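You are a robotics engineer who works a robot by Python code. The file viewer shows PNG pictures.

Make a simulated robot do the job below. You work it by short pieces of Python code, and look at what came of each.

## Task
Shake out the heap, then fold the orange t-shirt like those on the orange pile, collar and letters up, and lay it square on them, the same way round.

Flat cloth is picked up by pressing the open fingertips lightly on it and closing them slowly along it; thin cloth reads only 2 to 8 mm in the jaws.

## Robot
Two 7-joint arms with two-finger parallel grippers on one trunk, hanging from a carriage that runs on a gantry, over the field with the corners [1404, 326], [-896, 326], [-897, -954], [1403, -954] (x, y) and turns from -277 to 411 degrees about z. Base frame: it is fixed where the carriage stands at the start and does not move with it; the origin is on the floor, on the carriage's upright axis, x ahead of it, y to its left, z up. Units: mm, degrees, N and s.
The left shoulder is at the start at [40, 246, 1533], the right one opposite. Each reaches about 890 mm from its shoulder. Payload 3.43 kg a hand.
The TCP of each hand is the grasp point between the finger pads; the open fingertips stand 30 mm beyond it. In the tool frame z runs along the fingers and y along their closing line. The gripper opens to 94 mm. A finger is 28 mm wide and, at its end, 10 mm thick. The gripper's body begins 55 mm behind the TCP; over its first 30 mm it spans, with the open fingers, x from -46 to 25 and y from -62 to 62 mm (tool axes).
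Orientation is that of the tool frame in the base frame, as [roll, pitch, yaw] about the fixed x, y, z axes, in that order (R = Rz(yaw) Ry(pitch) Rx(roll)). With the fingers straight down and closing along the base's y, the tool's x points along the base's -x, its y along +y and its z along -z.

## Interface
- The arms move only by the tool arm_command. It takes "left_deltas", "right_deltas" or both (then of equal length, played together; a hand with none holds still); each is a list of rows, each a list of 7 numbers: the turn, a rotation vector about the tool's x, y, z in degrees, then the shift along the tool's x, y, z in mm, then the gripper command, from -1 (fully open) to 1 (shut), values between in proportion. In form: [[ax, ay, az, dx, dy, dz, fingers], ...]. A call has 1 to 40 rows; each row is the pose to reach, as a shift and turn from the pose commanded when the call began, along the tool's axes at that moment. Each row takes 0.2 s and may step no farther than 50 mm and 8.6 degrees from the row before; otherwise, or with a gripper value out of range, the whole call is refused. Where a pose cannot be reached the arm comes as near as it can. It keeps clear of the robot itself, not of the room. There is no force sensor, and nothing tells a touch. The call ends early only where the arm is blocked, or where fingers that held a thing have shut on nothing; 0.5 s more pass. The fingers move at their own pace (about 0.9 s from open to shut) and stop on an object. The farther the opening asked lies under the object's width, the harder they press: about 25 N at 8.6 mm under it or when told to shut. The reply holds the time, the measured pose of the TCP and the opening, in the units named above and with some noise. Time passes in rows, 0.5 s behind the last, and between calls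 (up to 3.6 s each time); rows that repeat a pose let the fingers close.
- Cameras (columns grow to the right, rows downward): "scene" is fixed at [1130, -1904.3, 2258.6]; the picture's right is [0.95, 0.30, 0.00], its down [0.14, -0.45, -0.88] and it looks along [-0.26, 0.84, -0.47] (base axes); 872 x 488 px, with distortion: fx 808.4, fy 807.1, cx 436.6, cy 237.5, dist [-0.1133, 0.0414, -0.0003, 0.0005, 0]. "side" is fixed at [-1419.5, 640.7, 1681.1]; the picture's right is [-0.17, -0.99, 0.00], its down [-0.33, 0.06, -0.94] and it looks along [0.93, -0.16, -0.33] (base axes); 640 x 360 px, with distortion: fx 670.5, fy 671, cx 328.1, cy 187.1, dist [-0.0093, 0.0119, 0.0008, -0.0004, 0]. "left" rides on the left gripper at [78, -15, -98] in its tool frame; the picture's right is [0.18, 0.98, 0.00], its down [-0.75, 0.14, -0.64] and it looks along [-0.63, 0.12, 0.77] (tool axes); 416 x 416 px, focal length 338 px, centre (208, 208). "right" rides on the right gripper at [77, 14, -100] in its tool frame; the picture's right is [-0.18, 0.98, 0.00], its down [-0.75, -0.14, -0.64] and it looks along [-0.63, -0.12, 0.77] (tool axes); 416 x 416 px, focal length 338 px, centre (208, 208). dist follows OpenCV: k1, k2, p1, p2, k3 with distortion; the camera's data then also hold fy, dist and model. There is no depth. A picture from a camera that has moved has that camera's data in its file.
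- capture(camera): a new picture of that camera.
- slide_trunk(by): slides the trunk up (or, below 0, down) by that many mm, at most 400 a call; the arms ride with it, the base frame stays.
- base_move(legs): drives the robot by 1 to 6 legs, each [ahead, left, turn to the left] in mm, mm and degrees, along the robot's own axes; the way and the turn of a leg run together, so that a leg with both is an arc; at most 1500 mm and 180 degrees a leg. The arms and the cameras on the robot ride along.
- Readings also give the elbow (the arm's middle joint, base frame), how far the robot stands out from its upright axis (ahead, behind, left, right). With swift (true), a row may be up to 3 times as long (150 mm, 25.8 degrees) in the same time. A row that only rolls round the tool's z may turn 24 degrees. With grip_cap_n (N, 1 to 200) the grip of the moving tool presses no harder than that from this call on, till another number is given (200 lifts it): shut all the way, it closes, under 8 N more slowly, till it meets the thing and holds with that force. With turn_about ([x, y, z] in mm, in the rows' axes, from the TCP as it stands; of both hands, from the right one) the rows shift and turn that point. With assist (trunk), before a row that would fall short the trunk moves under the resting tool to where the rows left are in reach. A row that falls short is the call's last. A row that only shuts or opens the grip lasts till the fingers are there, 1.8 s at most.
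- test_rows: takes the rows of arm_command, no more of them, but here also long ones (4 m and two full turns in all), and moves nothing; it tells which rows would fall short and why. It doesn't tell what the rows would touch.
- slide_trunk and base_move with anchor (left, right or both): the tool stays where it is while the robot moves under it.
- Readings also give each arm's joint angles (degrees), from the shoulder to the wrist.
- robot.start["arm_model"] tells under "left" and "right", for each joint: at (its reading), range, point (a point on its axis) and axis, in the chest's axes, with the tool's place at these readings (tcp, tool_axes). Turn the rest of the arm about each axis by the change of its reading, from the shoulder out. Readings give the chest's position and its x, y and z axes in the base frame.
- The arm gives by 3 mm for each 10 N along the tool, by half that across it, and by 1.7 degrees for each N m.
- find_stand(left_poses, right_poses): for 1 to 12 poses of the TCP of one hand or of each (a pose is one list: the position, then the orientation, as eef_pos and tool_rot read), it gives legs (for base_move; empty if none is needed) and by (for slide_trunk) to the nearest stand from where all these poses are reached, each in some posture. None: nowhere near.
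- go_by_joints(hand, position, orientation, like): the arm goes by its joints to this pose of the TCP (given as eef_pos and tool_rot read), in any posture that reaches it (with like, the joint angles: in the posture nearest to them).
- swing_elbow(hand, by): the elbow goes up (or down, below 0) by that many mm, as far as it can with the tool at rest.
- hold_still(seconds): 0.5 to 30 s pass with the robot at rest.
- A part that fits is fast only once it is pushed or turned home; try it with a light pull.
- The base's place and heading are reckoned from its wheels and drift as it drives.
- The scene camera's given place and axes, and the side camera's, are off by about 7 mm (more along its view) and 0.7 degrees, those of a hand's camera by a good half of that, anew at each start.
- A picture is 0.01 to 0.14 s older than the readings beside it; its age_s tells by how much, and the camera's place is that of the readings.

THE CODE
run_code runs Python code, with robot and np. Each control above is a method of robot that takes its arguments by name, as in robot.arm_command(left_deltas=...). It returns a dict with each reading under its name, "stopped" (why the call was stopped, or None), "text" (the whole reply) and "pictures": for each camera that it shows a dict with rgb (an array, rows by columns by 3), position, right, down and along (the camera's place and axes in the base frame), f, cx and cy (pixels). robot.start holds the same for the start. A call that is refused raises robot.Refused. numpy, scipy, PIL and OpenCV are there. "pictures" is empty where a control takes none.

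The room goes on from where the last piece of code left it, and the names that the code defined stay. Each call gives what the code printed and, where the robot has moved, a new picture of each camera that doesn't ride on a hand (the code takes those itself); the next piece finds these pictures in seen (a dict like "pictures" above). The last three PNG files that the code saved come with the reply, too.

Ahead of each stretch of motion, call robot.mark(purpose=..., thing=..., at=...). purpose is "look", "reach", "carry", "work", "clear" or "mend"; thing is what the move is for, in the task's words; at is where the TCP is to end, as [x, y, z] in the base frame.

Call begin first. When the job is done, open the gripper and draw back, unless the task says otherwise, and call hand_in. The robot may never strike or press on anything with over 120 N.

Request:
begin()

```text
The code runs in /workdir/runs/start0.
t: 0.0
left_eef_pos: [260.5, 293.1, 1064.2]
left_tool_rot: [180.0, 0.0, 180.0]
left_finger_gap: 93.9
left_joint angles: [-28.5, -4.3, 9.1, 128.9, 3.4, -100.1, -13.4]
left_elbow: [-94.0, 226.0, 1221.0]
right_eef_pos: [389.2, 45.4, 1087.0]
right_tool_rot: [180.0, 0.0, -180.0]
right_finger_gap: 93.9
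right_joint angles: [10.1, -6.3, -42.2, 94.2, 8.1, -106.1, 34.7]
right_elbow: [122.0, -188.0, 1208.0]
trunk travel left (down, up): [-766.0, 15.0]
robot x, y, heading: [-1.7, 3.5, -0.1]
stands out: [440.0, 160.0, 360.0, 310.0]
chest position: [0.0, 0.0, 1533.3]
chest axes: [[1.0, 0.0, 0.0], [0.0, 1.0, 0.0], [0.0, 0.0, 1.0]]
at 0 s; pictures: scene, side
```

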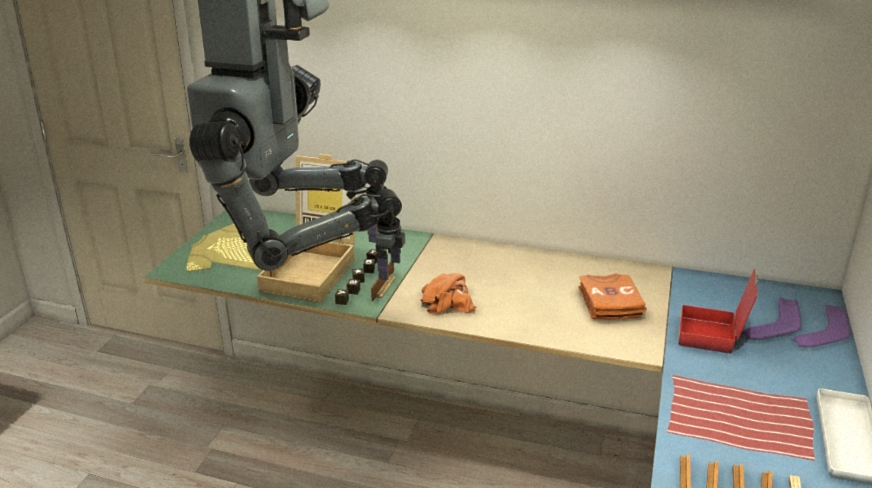

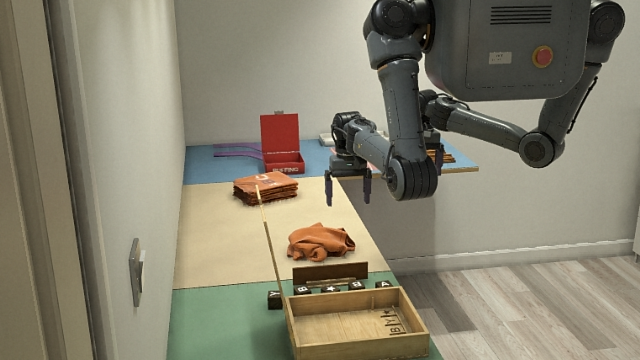

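```python
import json, os
from PIL import Image
s=robot.start
for k,v in s.items():
    if k=='pictures': continue
    print(k, v)
for k,p in s['pictures'].items():
    print(k,{a:b for a,b in p.items() if a!='rgb'})
def save(rgb,name,box=None,z=1):
    im=Image.fromarray(np.asarray(rgb).astype(np.uint8))
    if box: im=im.crop(box)
    im=im.resize((int(im.width*z),int(im.height*z)),Image.LANCZOS)
    im.save(name)
save(s['pictures']['scene']['rgb'],'a.png',(370,220,700,380),4)
save(s['pictures']['side']['rgb'],'b.png',(160,150,420,310),5)
print(os.listdir('.'))
```

```text
stopped None
text t: 0.0
left_eef_pos: [260.5, 293.1, 1064.2]
left_tool_rot: [180.0, 0.0, 180.0]
left_finger_gap: 93.9
left_joint angles: [-28.5, -4.3, 9.1, 128.9, 3.4, -100.1, -13.4]
left_elbow: [-94.0, 226.0, 1221.0]
right_eef_pos: [389.2, 45.4, 1087.0]
right_tool_rot: [180.0, 0.0, -180.0]
right_finger_gap: 93.9
right_joint angles: [10.1, -6.3, -42.2, 94.2, 8.1, -106.1, 34.7]
right_elbow: [122.0, -188.0, 1208.0]
trunk travel left (down, up): [-766.0, 15.0]
robot x, y, heading: [-1.7, 3.5, -0.1]
stands out: [440.0, 160.0, 360.0, 310.0]
chest position: [0.0, 0.0, 1533.3]
chest axes: [[1.0, 0.0, 0.0], [0.0, 1.0, 0.0], [0.0, 0.0, 1.0]]
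t 0.0
left_eef_pos [260.5, 293.1, 1064.2]
left_tool_rot [180.0, 0.0, 180.0]
left_finger_gap 93.9
left_joint angles [-28.5, -4.3, 9.1, 128.9, 3.4, -100.1, -13.4]
left_elbow [-94.0, 226.0, 1221.0]
right_eef_pos [389.2, 45.4, 1087.0]
right_tool_rot [180.0, 0.0, -180.0]
right_finger_gap 93.9
right_joint angles [10.1, -6.3, -42.2, 94.2, 8.1, -106.1, 34.7]
right_elbow [122.0, -188.0, 1208.0]
trunk travel left (down, up) [-766.0, 15.0]
robot x, y, heading [-1.7, 3.5, -0.1]
stands out [440.0, 160.0, 360.0, 310.0]
chest position [0.0, 0.0, 1533.3]
chest axes [[1.0, 0.0, 0.0], [0.0, 1.0, 0.0], [0.0, 0.0, 1.0]]
arm_model {'left': {'at': [-28.49, -4.3, 9.14, 128.92, 3.4, -100.14, -13.43], 'range': [[-66.0, 170.0], [-23.0, 147.0], [-147.0, 147.0], [2.0, 144.0], [-84.0, 84.0], [-115.0, 115.0], [-172.0, 172.0]], 'point': [[40.0, 173.2, 0.0], [40.0, 246.2, 0.0], [-8.4, 238.6, -89.1], [-94.2, 225.7, -312.0], [185.6, 275.2, -292.9], [260.4, 293.1, -279.1], [260.4, 293.1, -334.1]], 'axis': [[0.0, -1.0, 0.0], [0.8789, 0.0, -0.477], [0.4757, 0.075, 0.8764], [0.1749, -0.9845, -0.0107], [-0.1715, -0.0412, 0.9843], [0.2322, -0.9727, -0.0002], [-0.0004, -0.0003, 1.0]], 'slides': [False, False, False, False, False, False, False], 'tcp': [260.5, 293.1, -469.1], 'tool_axes': [[-1.0, 0.0001, -0.0004], [0.0001, 1.0, 0.0003], [0.0004, 0.0003, -1.0]]}, 'right': {'at': [10.15, -6.26, -42.17, 94.18, 8.11, -106.07, 34.68], 'range': [[-66.0, 170.0], [-23.0, 147.0], [-147.0, 147.0], [2.0, 144.0], [-84.0, 84.0], [-115.0, 115.0], [-172.0, 172.0]], 'point': [[40.0, -173.2, 0.0], [40.0, -246.2, 0.0], [57.8, -235.1, -99.4], [121.8, -188.4, -325.2], [327.5, 2.7, -277.8], [389.3, 45.4, -256.2], [389.3, 45.4, -311.2]], 'axis': [[0.0, -1.0, 0.0], [-0.9844, 0.0, -0.1762], [0.1752, 0.109, -0.9785], [0.6751, -0.7368, 0.0388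], [0.227, 0.1574, -0.9611], [0.5692, -0.8222, -0.0002], [-0.0006, -0.0002, -1.0]], 'slides': [False, False, False, False, False, False, False], 'tcp': [389.2, 45.4, -446.2], 'tool_axes': [[-1.0, -0.0004, 0.0006], [-0.0004, 1.0, -0.0002], [-0.0006, -0.0002, -1.0]]}}
scene {'position': array([ 1130. , -1904.3,  2258.6]), 'right': array([0.9543, 0.2989, 0.    ]), 'down': array([ 0.1405, -0.4484, -0.8827]), 'along': array([-0.2638,  0.8424, -0.4699]), 'f': 808.4, 'cx': 436.6, 'cy': 237.5, 'fy': 807.1, 'dist': array([-0.1133,  0.0414, -0.0003,  0.0005,  0.    ]), 'model': 'radial', 'age_s': 0.085}
right {'position': array([ 312.6,   60.2, 1186.6]), 'right': array([ 1.833e-01,  9.831e-01, -3.000e-04]), 'down': array([ 0.7539, -0.1404,  0.6418]), 'along': array([ 0.6308, -0.1179, -0.7669]), 'f': 338.5, 'cx': 208.0, 'cy': 208.0, 'age_s': 0.09}
left {'position': array([ 182.7,  278.2, 1162.1]), 'right': array([-1.843e-01,  9.828e-01,  2.000e-04]), 'down': array([0.7532, 0.1411, 0.6425]), 'along': array([ 0.6315,  0.1187, -0.7662]), 'f': 338.5, 'cx': 208.0, 'cy': 208.0, 'age_s': 0.067}
side {'position': array([-1419.5,   640.7,  1681.1]), 'right': array([-0.1703, -0.9854,  0.    ]), 'down': array([-0.3269,  0.0565, -0.9434]), 'along': array([ 0.9296, -0.1607, -0.3317]), 'f': 670.5, 'cx': 328.1, 'cy': 187.1, 'fy': 671.0, 'dist': array([-0.0093,  0.0119,  0.0008, -0.0004,  0.    ]), 'model': 'radial', 'age_s': 0.066}
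['now.json', '.link', '.new', 'a.png', '.mark', '.shown', 'printed.txt', 'pics', 'b.png']
at 0 s; pictures: a.png, b.png
```

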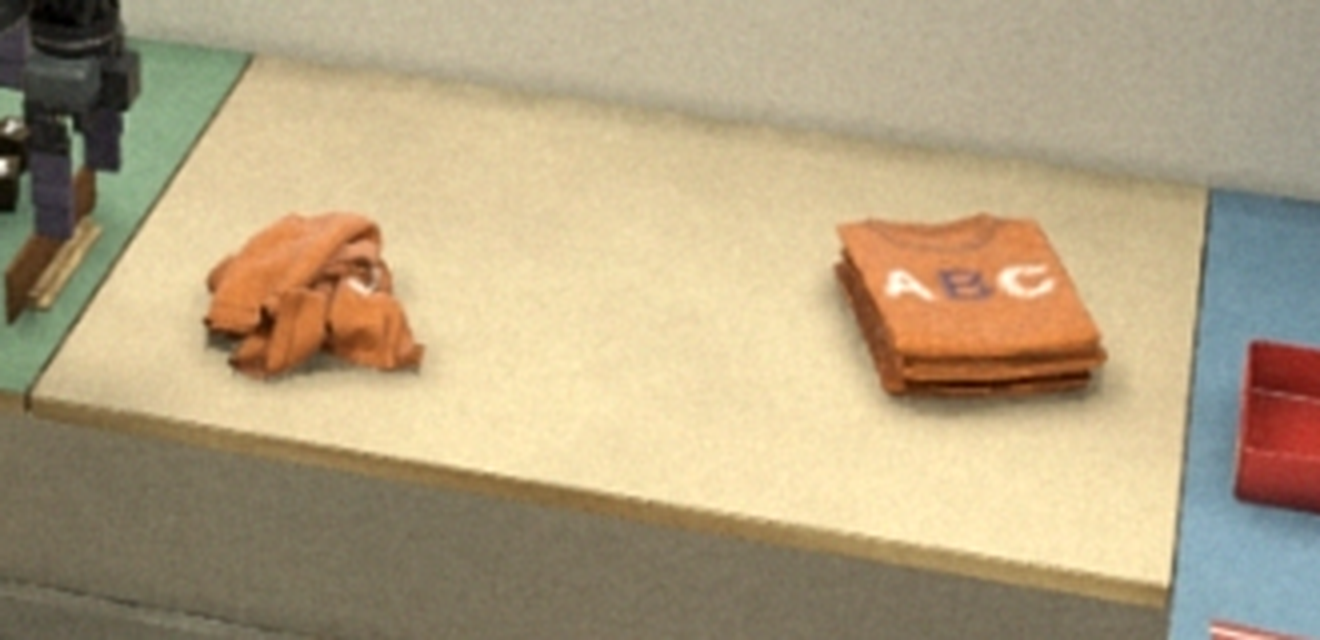

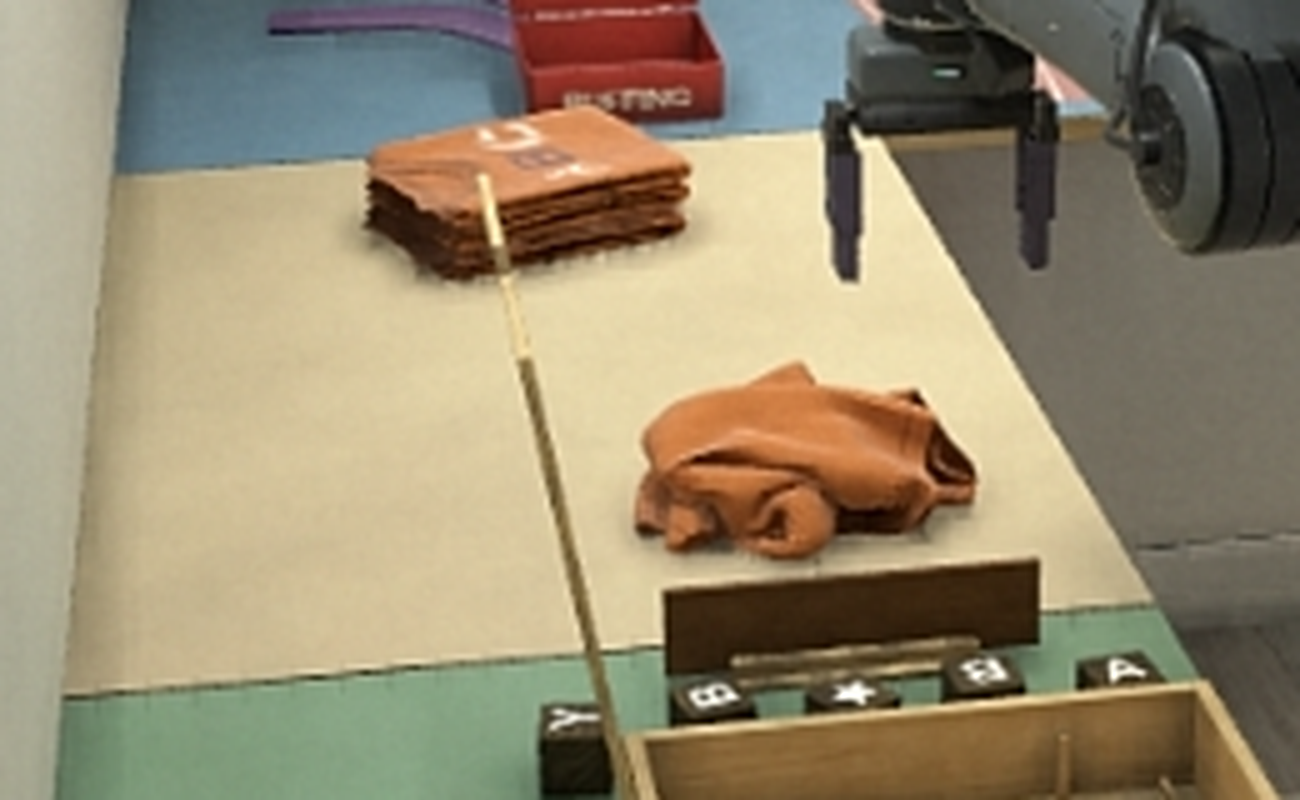

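```python
import cv2
from scipy.spatial.transform import Rotation as Rot
def K(p): return np.array([[p['f'],0,p['cx']],[0,p.get('fy',p['f']),p['cy']],[0,0,1.]])
def Rc(p): return np.array([p['right'],p['down'],p['along']],float)
def ray(p,uv):
    d=np.array(p.get('dist',np.zeros(5)),float)
    n=cv2.undistortPoints(np.array([[uv]],float),K(p),d)[0,0]
    v=Rc(p).T@np.array([n[0],n[1],1.]); return np.array(p['position'],float),v/np.linalg.norm(v)
def onz(p,uv,z):
    o,v=ray(p,uv); return o+v*(z-o[2])/v[2]
def proj(p,X):
    X=np.atleast_2d(np.array(X,float)); c=(X-np.array(p['position']))@Rc(p).T
    d=np.array(p.get('dist',np.zeros(5)),float)
    uv,_=cv2.projectPoints(c,np.zeros(3),np.zeros(3),K(p),d); return uv[:,0]
def tri(*obs):
    A=np.zeros((3,3));b=np.zeros(3);rs=[]
    for p,uv in obs:
        o,v=ray(p,uv);M=np.eye(3)-np.outer(v,v);A+=M;b+=M@o;rs.append((o,M))
    X=np.linalg.solve(A,b); return X.round(1),[round(float(np.linalg.norm(M@(X-o))),1) for o,M in rs]
S=s['pictures']['scene'];D=s['pictures']['side']
for n,a,b in [('FL',(377.5,320),(391,270.6)),('BL',(433.2,234.2),(172.4,289.4)),('BR',(672.5,267),(182.6,185.4)),('FR',(662,366.2),(335.6,177)),
  ('B',(370+967/4,220+284/4),(160+540/5,150+158/5)),('pileFL',(370+900/4,220+355/4),(160+690/5,150+165/5)),('pileBL',(370+838/4,220+225/4),(160+452/5,150+215/5))]:
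    print(n,tri((S,a),(D,b)))
save(s['pictures']['left']['rgb'],'a.png',None,2)
save(s['pictures']['right']['rgb'],'b.png',None,2)
```

```text
FL (array([294. , 147.4, 788.4]), [13.1, 13.1])
BL (array([282.9, 776.6, 788.8]), [12.4, 12.4])
BR (array([1197.1,  782.1,  786.3]), [4.4, 4.4])
FR (array([1198.4,  154.3,  787. ]), [3.3, 3.3])
B (array([1007.1,  451.1,  846.1]), [5.9, 5.9])
pileFL (array([968.8, 337.9, 843.1]), [10.2, 10.2])
pileBL (array([889.3, 524. , 843.9]), [8.5, 8.5])
at 0 s; pictures: a.png, b.png
```

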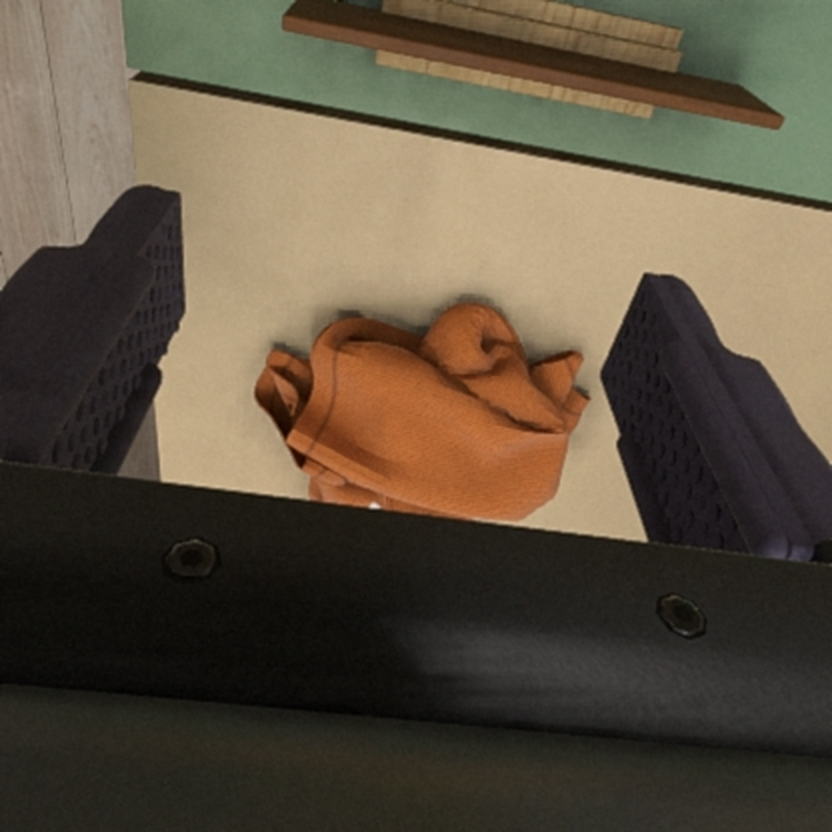

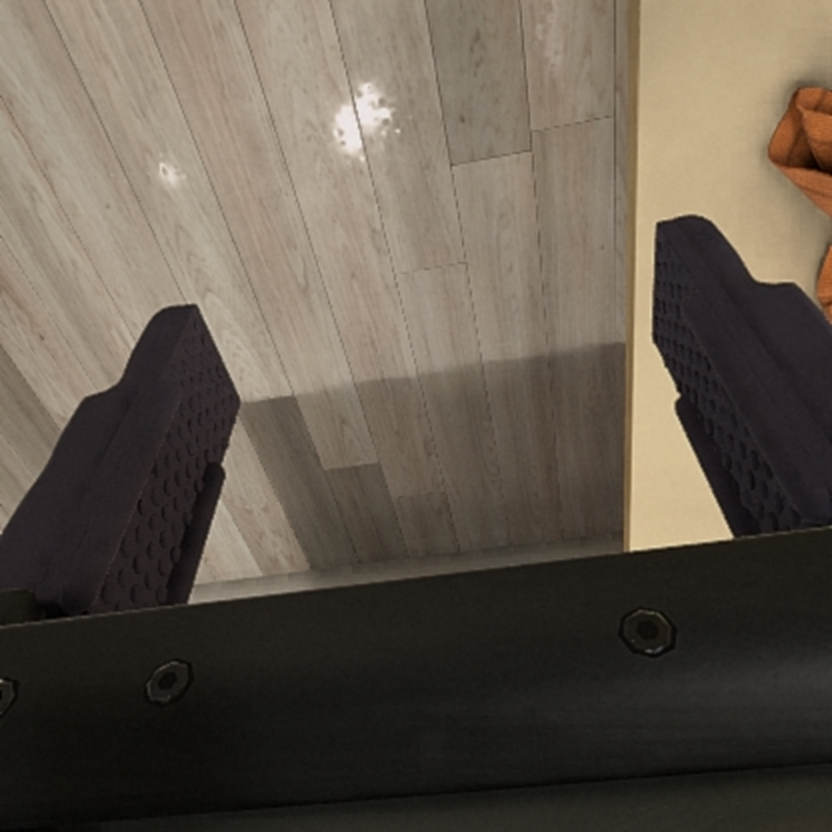

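```python
def cap(cam,n=1):
    ps=[robot.capture(camera=cam)['pictures'][cam] for _ in range(n)]
    p=dict(ps[-1]); p['rgb']=np.mean([q['rgb'].astype(float) for q in ps],0); return p
r=robot.capture(camera='left'); print(r.keys(), r.get('t'))
L0=cap('left',4); S0=cap('scene',8); D0=cap('side',8); R0=cap('right',2)
r=robot.capture(camera='left'); print(r['text'])
save(L0['rgb'],'a.png',(110,130,310,270),6)
save(S0['rgb'],'b.png',(405,260,490,325),12)
save(S0['rgb'],'c.png',(565,260,660,330),12)
```

```text
dict_keys(['stopped', 'text', 'taken', 'pictures']) None
taken
at 0 s; pictures: a.png, b.png, c.png
```

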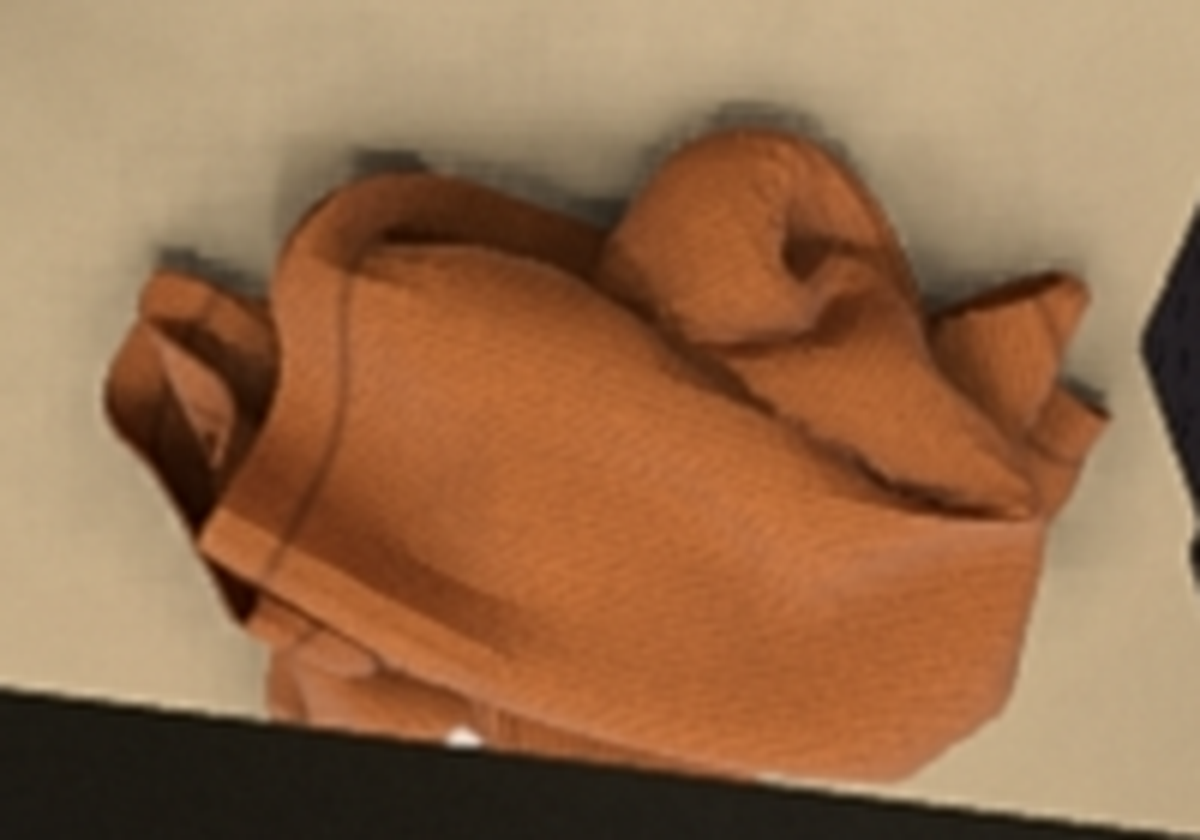

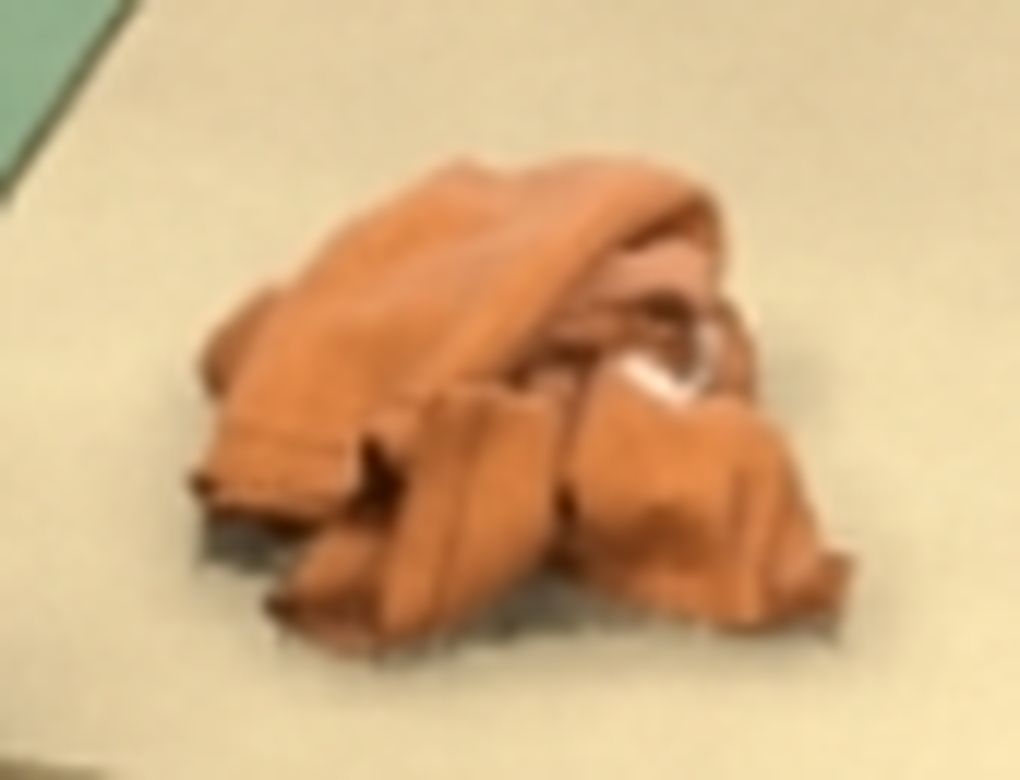

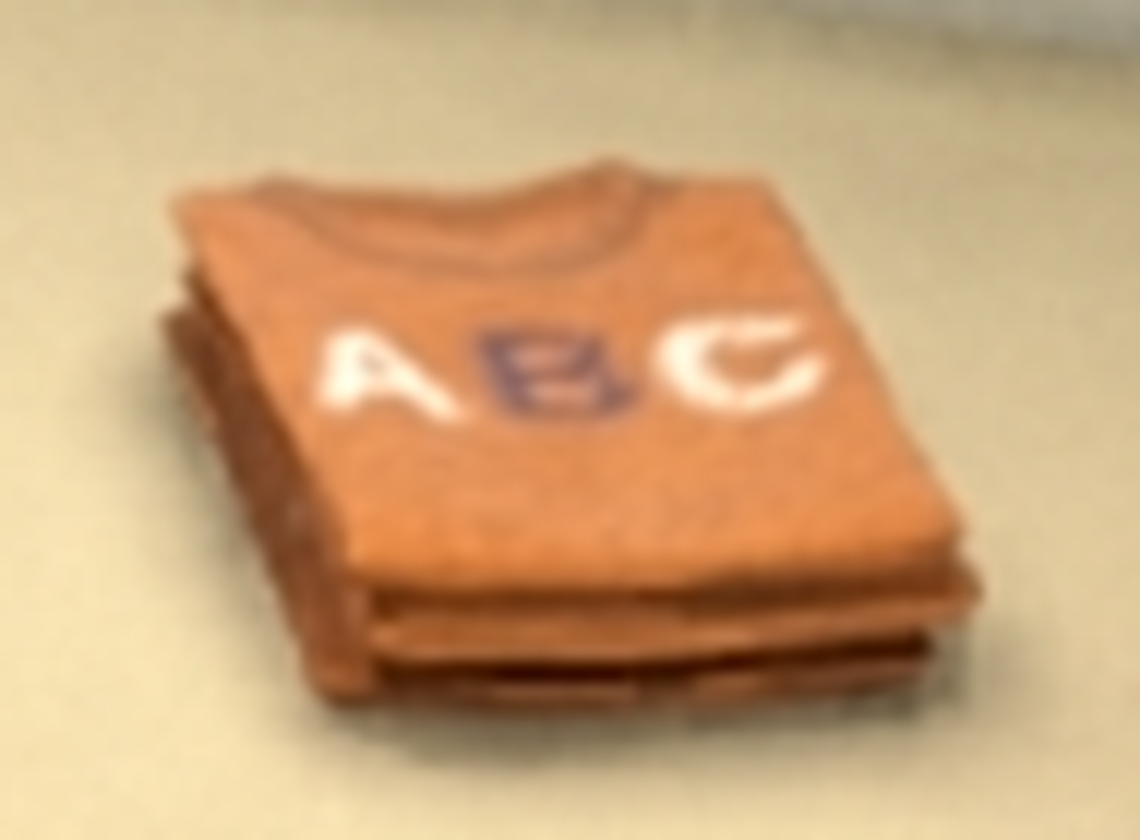

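```python
def unz(uv,off,z): return ((uv[0]+.5)/z-.5+off[0],(uv[1]+.5)/z-.5+off[1])
P=[onz(S0,unz(u,(565,260),12),844) for u in [(170,200),(770,182),(962,530),(350,575)]]
print(np.round(P)); print([np.linalg.norm(P[i]-P[(i+1)%4]).round() for i in range(4)])
for u in [(200,545),(285,240),(380,175),(105,385),(160,272),(1085,285),(1108,418),(750,130),(900,780),(600,500)]:
    print(u,onz(L0,unz(u,(110,130),6),787).round(),onz(L0,unz(u,(110,130),6),840).round())
print(tri((L0,(68.5,35.5)),(S0,(377.5,320))), onz(L0,(68.5,35.5),787))
save(D0['rgb'],'a.png',(280,215,365,270),14)
save(D0['rgb'],'b.png',(225,165,305,215),14)
def down(yaw): return [180,0,yaw]
print(robot.find_stand(left_poses=[[420,250,817,180,0,270],[420,650,817,180,0,270],[500,350,1400,180,0,270]],right_poses=[[750,250,817,180,0,270],[750,650,817,180,0,270],[700,350,1400,180,0,270]]))
```

```text
[[ 885.  507.  844.]
 [1049.  569.  844.]
 [1118.  396.  844.]
 [ 961.  325.  844.]]
[np.float64(175.0), np.float64(186.0), np.float64(172.0), np.float64(198.0)]
(200, 545) [534. 245. 787.] [484. 250. 840.]
(285, 240) [439. 258. 787.] [403. 261. 840.]
(380, 175) [419. 277. 787.] [385. 277. 840.]
(105, 385) [487. 220. 787.] [444. 229. 840.]
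(160, 272) [453. 231. 787.] [415. 238. 840.]
(1085, 285) [418. 435. 787.] [385. 413. 840.]
(1108, 418) [453. 453. 787.] [415. 429. 840.]
(750, 130) [393. 352. 787.] [364. 342. 840.]
(900, 780) [586. 441. 787.] [529. 418. 840.]
(600, 500) [501. 340. 787.] [456. 332. 840.]
(array([290.7, 149.1, 776.2]), [6.7, 6.7]) [293.69020363 155.34051054 787.        ]
{'stopped': None, 'text': 'legs: [[600.0, 225.0, 0.0], [0.0, 0.0, 90.0]]\nby: -200.0', 'legs': [[600.0, 225.0, 0.0], [0.0, 0.0, 90.0]], 'by': -200.0, 'pictures': {}}
at 0 s; pictures: scene, side, a.png, b.png
```

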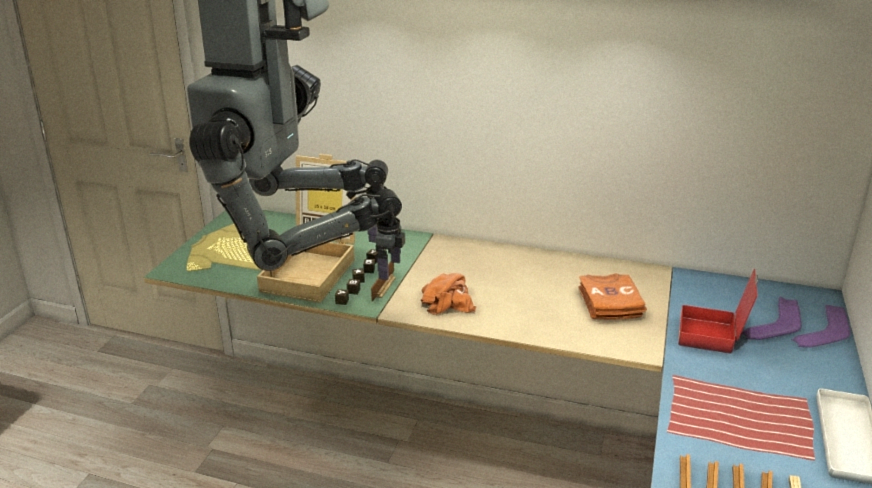

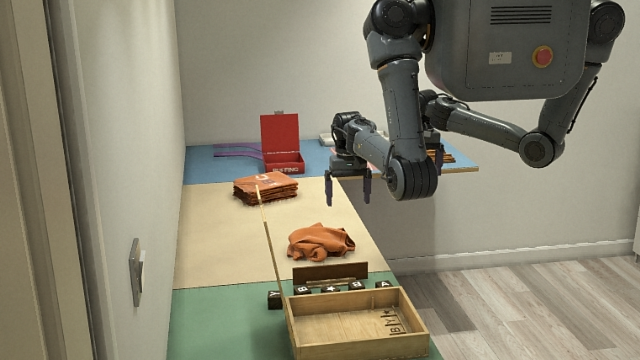

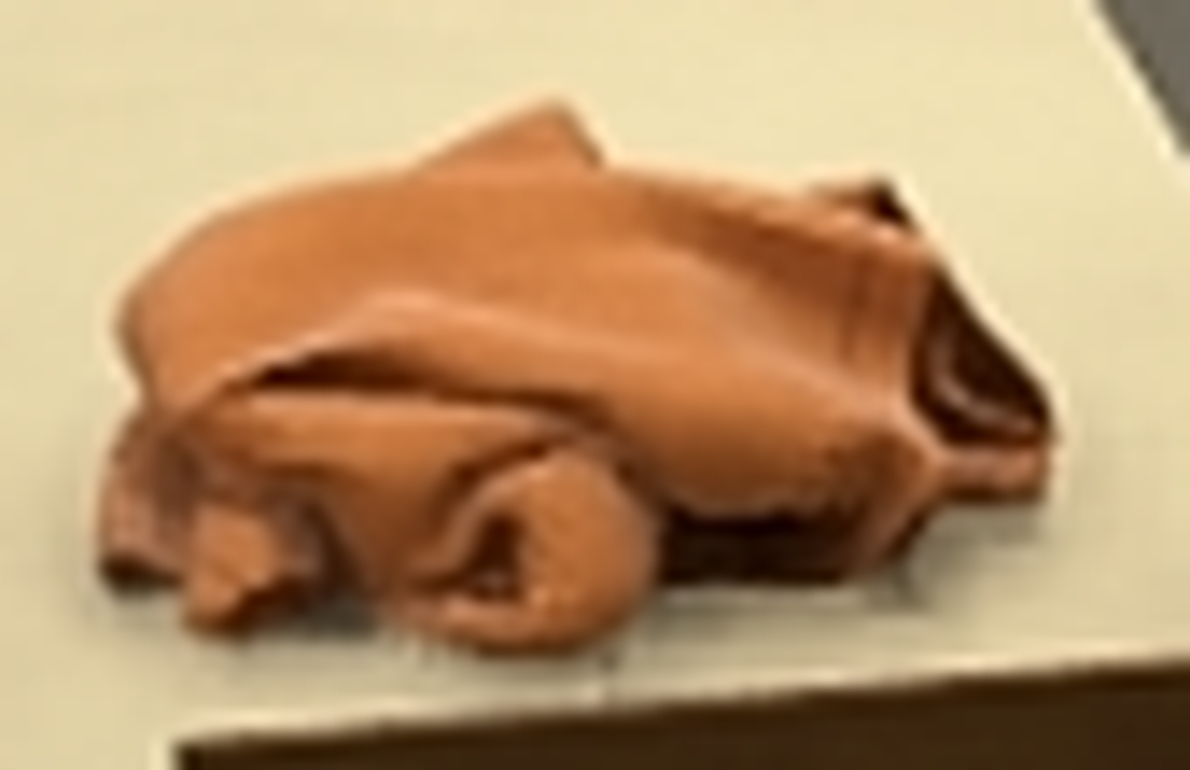

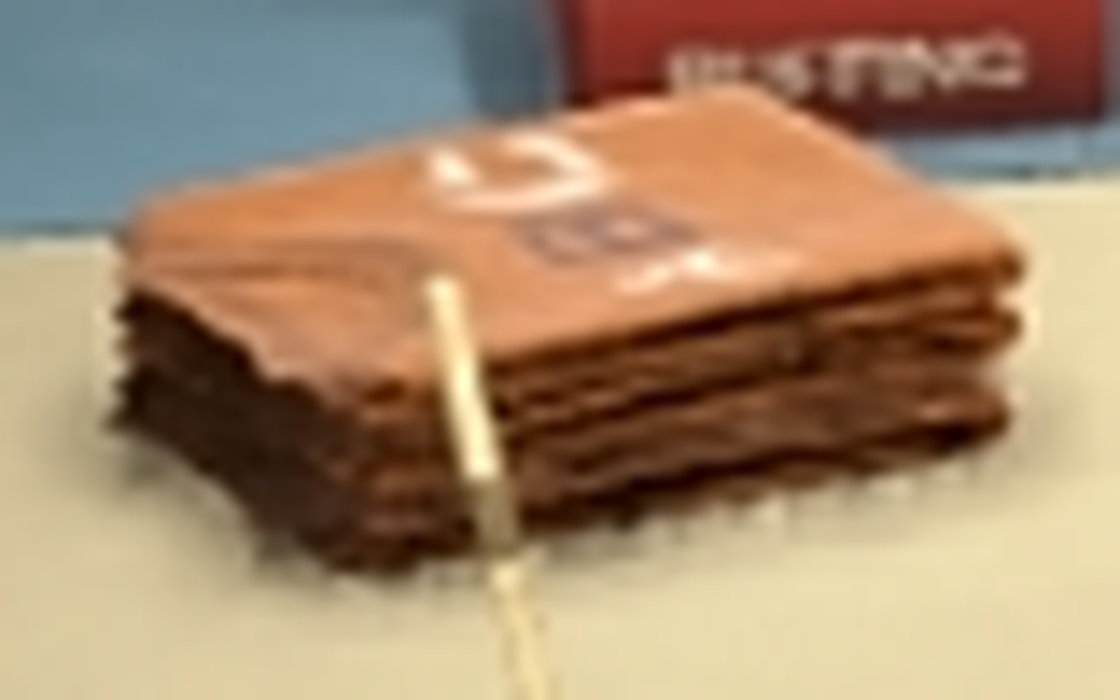

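```python
import time
from scipy.spatial.transform import Slerp
ST=dict(robot.start)
def RR(rpy): return Rot.from_euler('xyz',rpy,degrees=True)
CMD={}
GR={'left':-1.,'right':-1.}
def sync(r,hands=('left','right')):
    for h in hands: CMD[h]=(np.array(r[h+'_eef_pos'],float),RR(r[h+'_tool_rot']))
def upd(r):
    for k,v in r.items():
        if k not in('pictures',): ST[k]=v
def brief(r):
    print('t',r.get('t'),'stopped',r.get('stopped'))
    for h in('left','right'):
        if h+'_eef_pos' in r: print(' ',h,r[h+'_eef_pos'],r[h+'_tool_rot'],'gap',r[h+'_finger_gap'],'q',r.get(h+'_joint angles'),'el',r.get(h+'_elbow'))
    print('  base',r.get('robot x, y, heading'),'chest',r.get('chest position'))
def arc_leg(x,y,hd):
    x0,y0,h0=ST['robot x, y, heading']; th=np.radians(hd-h0); c,s_=np.cos(np.radians(h0)),np.sin(np.radians(h0))
    d=np.array([c*(x-x0)+s_*(y-y0),-s_*(x-x0)+c*(y-y0)])
    if abs(th)<1e-3: return [float(d[0]),float(d[1]),float(hd-h0)]
    V=np.array([[np.sin(th),-(1-np.cos(th))],[1-np.cos(th),np.sin(th)]])/th
    a=np.linalg.solve(V,d); return [float(a[0]),float(a[1]),float(hd-h0)]
leg=arc_leg(580,20,90); print(leg)
robot.mark(purpose='reach',thing='the heap (orange t-shirt)',at=[535,410,1087])
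r=robot.base_move(legs=[leg]); upd(r); sync(r); print(r['text'])
L1=cap('left',2);R1=cap('right',2)
save(np.hstack([L1['rgb'],R1['rgb']]),'a.png',None,1.6)
```

```text
[470.3245860860252, -443.60270004055405, 90.1]
t: 4.3
left_eef_pos: [302.9, 280.1, 1064.1]
left_tool_rot: [180.0, 0.0, -91.1]
left_finger_gap: 93.9
left_joint angles: [-28.5, -4.3, 9.1, 128.9, 3.4, -100.1, -13.4]
left_elbow: [364.0, -76.0, 1221.0]
right_eef_pos: [553.0, 404.2, 1087.0]
right_tool_rot: [-180.0, 0.0, -91.1]
right_finger_gap: 93.9
right_joint angles: [10.1, -6.3, -42.2, 94.2, 8.1, -106.1, 34.7]
right_elbow: [782.0, 133.0, 1208.0]
trunk travel left (down, up): [-766.0, 15.0]
robot x, y, heading: [591.4, 13.1, 89.0]
stands out: [440.0, 160.0, 360.0, 310.0]
chest position: [591.2, 14.3, 1533.3]
chest axes: [[0.0188, 0.9998, -0.0001], [-0.9998, 0.0188, 0.0001], [0.0001, 0.0001, 1.0]]
cut short: leg 1
at 4 s; pictures: scene, side, a.png
```

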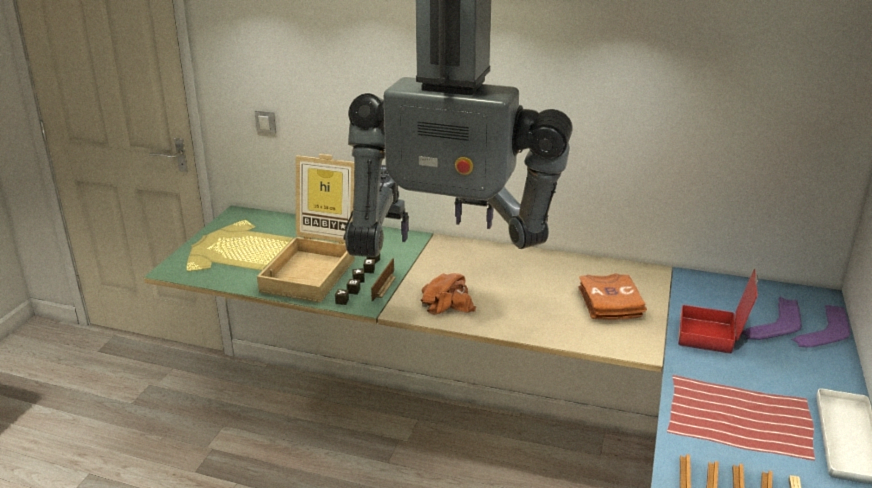

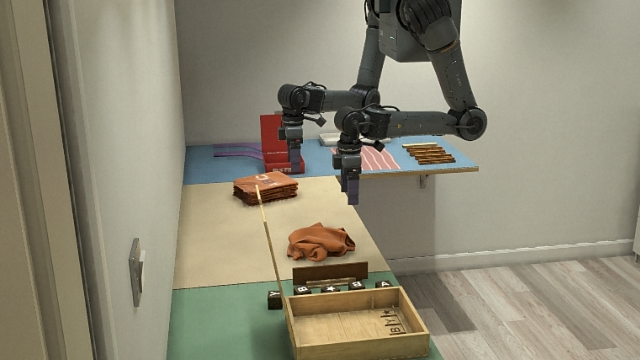

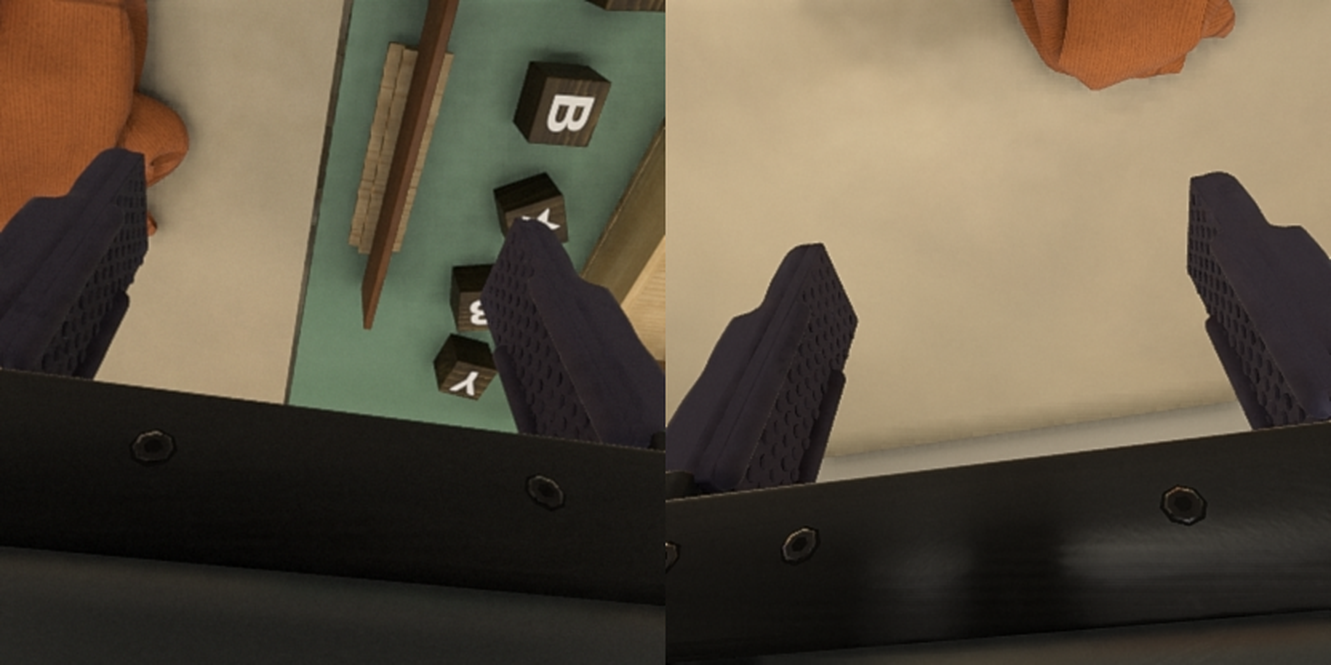

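```python
from scipy.interpolate import PchipInterpolator, CubicSpline
def Rd(yaw,tilt=0,side=0):
    # fingers down, camera on the side 'yaw'; tilt>0 leans the fingertips away from the camera side; side leans about tool x
    return RR([180,0,yaw])*Rot.from_euler('y',-tilt,degrees=True)*Rot.from_euler('x',side,degrees=True)
def g_of(gap): return float(np.clip(1-2*gap/94.,-1,1))
def path(h,wps):
    # wps: list of (pos,R,grip) ; None keeps the former. returns function of u in [0,n]
    p,R=CMD[h]; g=GR[h]; Ps=[p];Rs=[R];Gs=[g]
    for w in wps:
        w=list(w)+[None]*(3-len(w))
        Ps.append(Ps[-1] if w[0] is None else np.array(w[0],float)); Rs.append(Rs[-1] if w[1] is None else w[1]); Gs.append(Gs[-1] if w[2] is None else w[2])
    return np.array(Ps),Rot.concatenate(Rs),np.array(Gs)
def plan(left=None,right=None,v=40.,w=7.,nmin=2,ease=True):
    H={h:path(h,x) for h,x in(('left',left),('right',right)) if x}
    n=len(next(iter(H.values()))[0])-1
    vs=np.broadcast_to(np.array(v,float),(n,))
    seg=np.zeros(n)+1e-3
    for Ps,Rs,Gs in H.values():
        for i in range(n):
            seg[i]=max(seg[i],np.linalg.norm(Ps[i+1]-Ps[i])/vs[i],np.degrees((Rs[i].inv()*Rs[i+1]).magnitude())/w,abs(Gs[i+1]-Gs[i])*1.5)
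    T=np.r_[0,np.cumsum(seg)]
    N=max(nmin,int(np.ceil(T[-1]+(1 if ease else 0))))
    while True:
        k=np.ones(N)
        if ease and N>=3: k[0]=.55;k[-1]=.45
        u=np.clip(np.cumsum(k)/k.sum()*T[-1],0,T[-1]); out={};ok=True
        for h,(Ps,Rs,Gs) in H.items():
            pp=PchipInterpolator(T,Ps)(u) if n>1 else Ps[0]+np.outer(u/T[-1],Ps[1]-Ps[0])
            rr=Slerp(T,Rs)(u); gg=np.interp(u,T,Gs)
            out[h]=[(pp[i],rr[i],gg[i]) for i in range(N)]
            a=[CMD[h]+(0,)]+out[h]
            for i in range(N):
                if np.linalg.norm(a[i+1][0]-a[i][0])>49 or np.degrees((a[i][1].inv()*a[i+1][1]).magnitude())>8.4: ok=False
        if ok: return out
        N+=1
def torows(h,seq):
    p0,R0_=CMD[h]
    return [[*map(float,np.degrees((R0_.inv()*R).as_rotvec())),*map(float,R0_.inv().apply(p-p0)),float(np.clip(g,-1,1))] for p,R,g in seq]
def test(pl):
    r=robot.test_rows(**{h+'_deltas':torows(h,q) for h,q in pl.items()}); print('TEST',len(next(iter(pl.values()))),r['text']); return r
def run(pl,quiet=False,**kw):
    N=len(next(iter(pl.values())))
    for a in range(0,N,40):
        part={h:q[a:a+40] for h,q in pl.items()}
        r=robot.arm_command(**{h+'_deltas':torows(h,q) for h,q in part.items()},**kw); upd(r)
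        bad=False
        for h,q in part.items():
            CMD[h]=(np.array(q[-1][0]),q[-1][1]); GR[h]=q[-1][2]
            e=np.array(r[h+'_eef_pos'])-CMD[h][0]; ea=np.degrees((RR(r[h+'_tool_rot']).inv()*CMD[h][1]).magnitude())
            if not quiet: print(h,'err',e.round(1),round(ea,1))
            if np.linalg.norm(e)>12 or ea>4: bad=True
        if r['stopped'] or bad or 'short' in r['text']:
            print('!!',r['text']); 
            if bad or r['stopped']:
                sync(r,part.keys()); raise RuntimeError('move fell short')
    if not quiet: brief(r)
    return r
def go(left=None,right=None,v=40.,w=7.,nmin=2,ease=True,**kw): return run(plan(left,right,v,w,nmin,ease),**kw)
def trunk(by,**kw):
    r=robot.slide_trunk(by=by,**kw); upd(r); sync(r); brief(r); return r
def both(n=2,z=1.7,name='a.png',rows=300):
    a=cap('left',n);b=cap('right',n)
    save(np.hstack([a['rgb'][:rows][::-1,::-1],b['rgb'][:rows][::-1,::-1]]),name,None,z); return a,b
pl=plan(left=[([400,245,1050],Rd(-125))],right=[([600,245,1050],Rd(-50))])
test(pl)
```

```text
TEST 7 every row is in reach
at 4 s; pictures: scene, side
```

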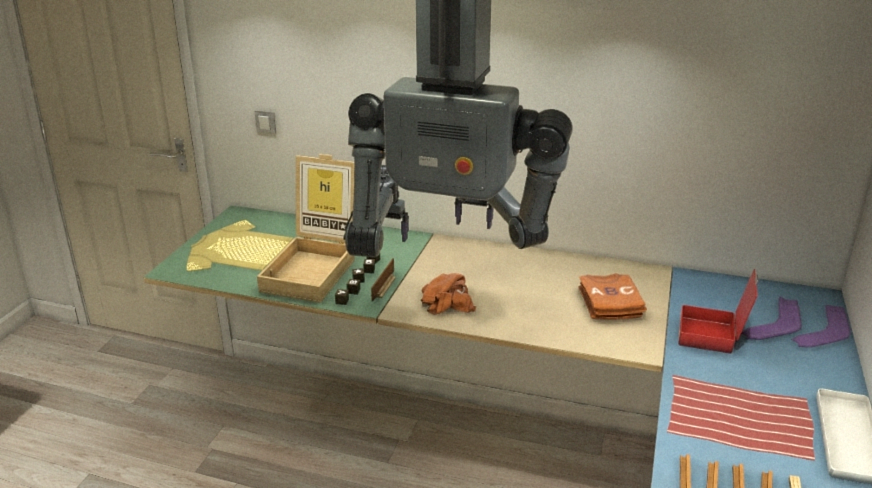

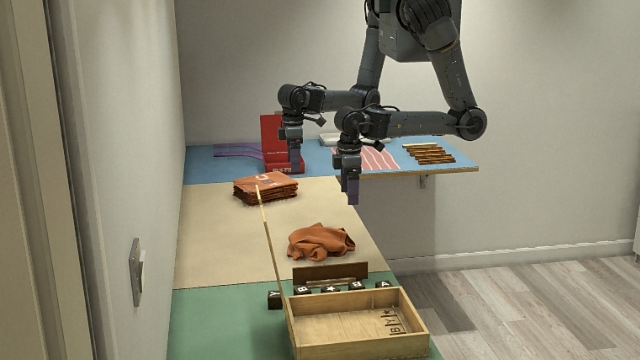

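```python
LOG=[]
def snap(tag,n=3):
    d=dict(tag=tag,st={k:v for k,v in ST.items() if k!='arm_model'},scene=cap('scene',n),side=cap('side',n),left=cap('left',2),right=cap('right',2)); LOG.append(d); return d
snap('stand')
robot.mark(purpose='reach',thing='the hem of the orange t-shirt',at=[400,245,1050])
run(pl)
d=snap('hover')
save(d['left']['rgb'][:300][::-1,::-1],'a.png',None,3)
save(d['right']['rgb'][:300][::-1,::-1],'b.png',None,3)
```

```text
left err [0.5 0.  0.3] 0.2
right err [0.3 0.  0.1] 0.1
t 6.1 stopped None
  left [400.5, 245.0, 1050.3] [179.9, 0.2, -125.0] gap 93.9 q [-34.7, 5.4, -9.1, 130.4, -8.6, -95.1, -14.8] el [316.0, -107.0, 1238.0]
  right [600.3, 245.0, 1050.1] [-179.9, 0.0, -49.9] gap 93.9 q [-10.1, 9.9, -48.6, 115.8, -5.5, -101.8, 13.5] el [873.0, 11.0, 1197.0]
  base [591.6, 13.2, 89.0] chest [591.5, 14.5, 1533.3]
at 6 s; pictures: scene, side, a.png, b.png
```

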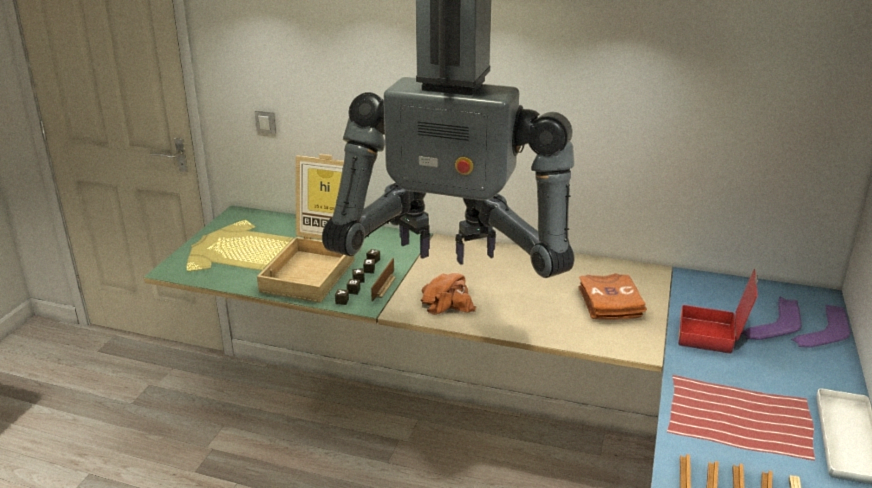

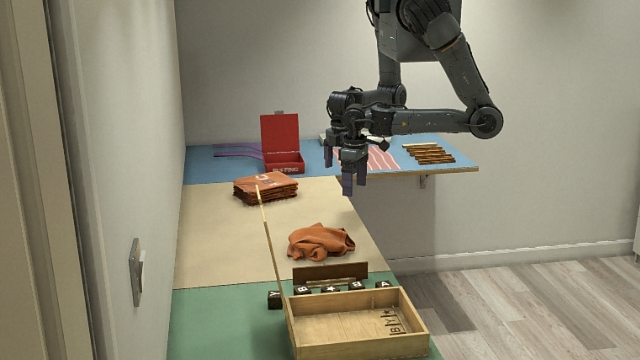

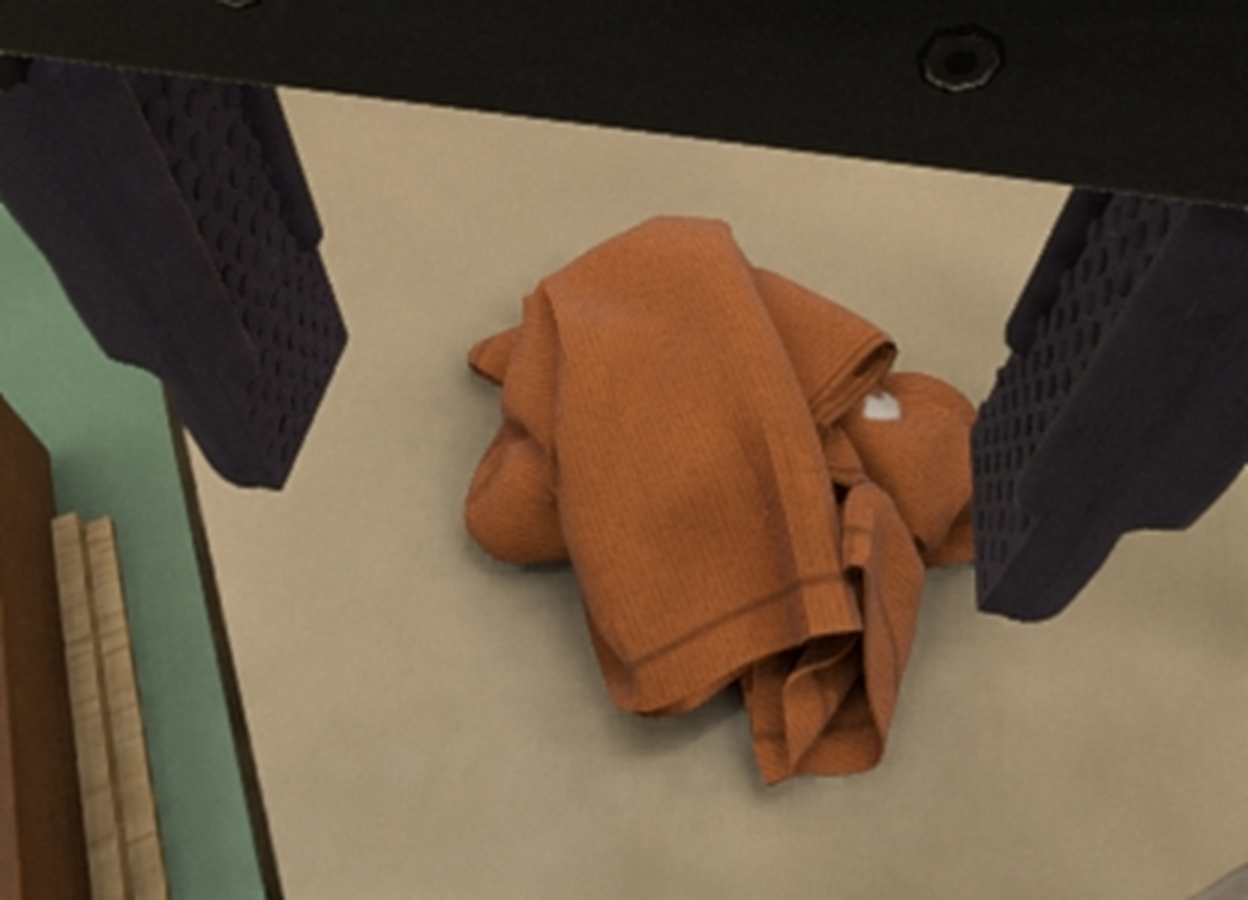

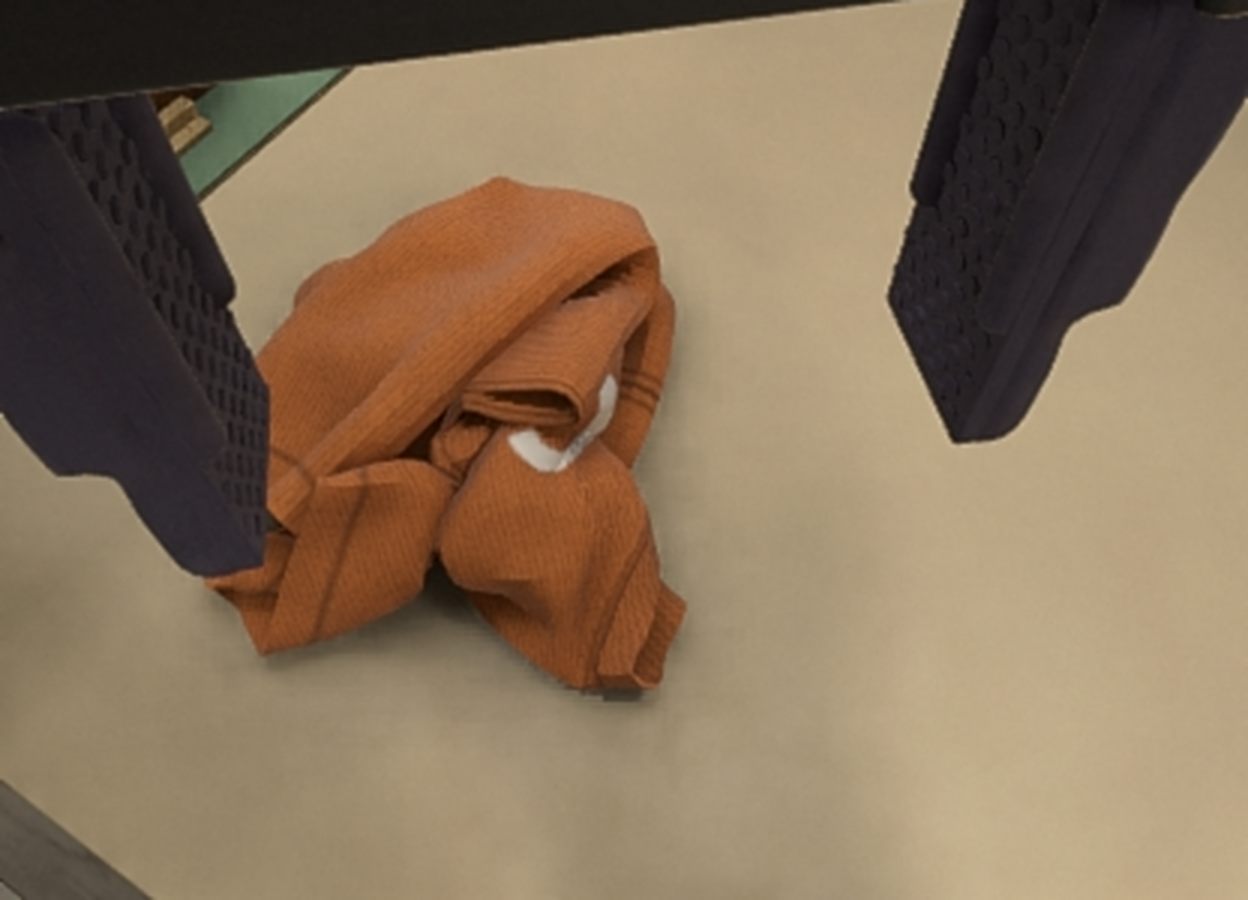

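```python
L2=cap('left',6);R2=cap('right',6)
def flip(p): 
    q=dict(p); q['rgb']=p['rgb'][::-1,::-1]; q['right']=-np.array(p['right']); q['down']=-np.array(p['down']); q['cx']=415-p['cx']; q['cy']=415-p['cy']; return q
L2f=flip(L2);R2f=flip(R2)
def enh(a,gain=1.5): return np.clip((a/255.)**0.9*255*gain-20,0,255)
save(enh(R2f['rgb']),'a.png',(130,200,240,360),7)
save(enh(L2f['rgb']),'b.png',(190,260,320,390),8)
save(enh(R2f['rgb']),'c.png',(55,230,165,345),9)
```

```text
at 6 s; pictures: a.png, b.png, c.png
```

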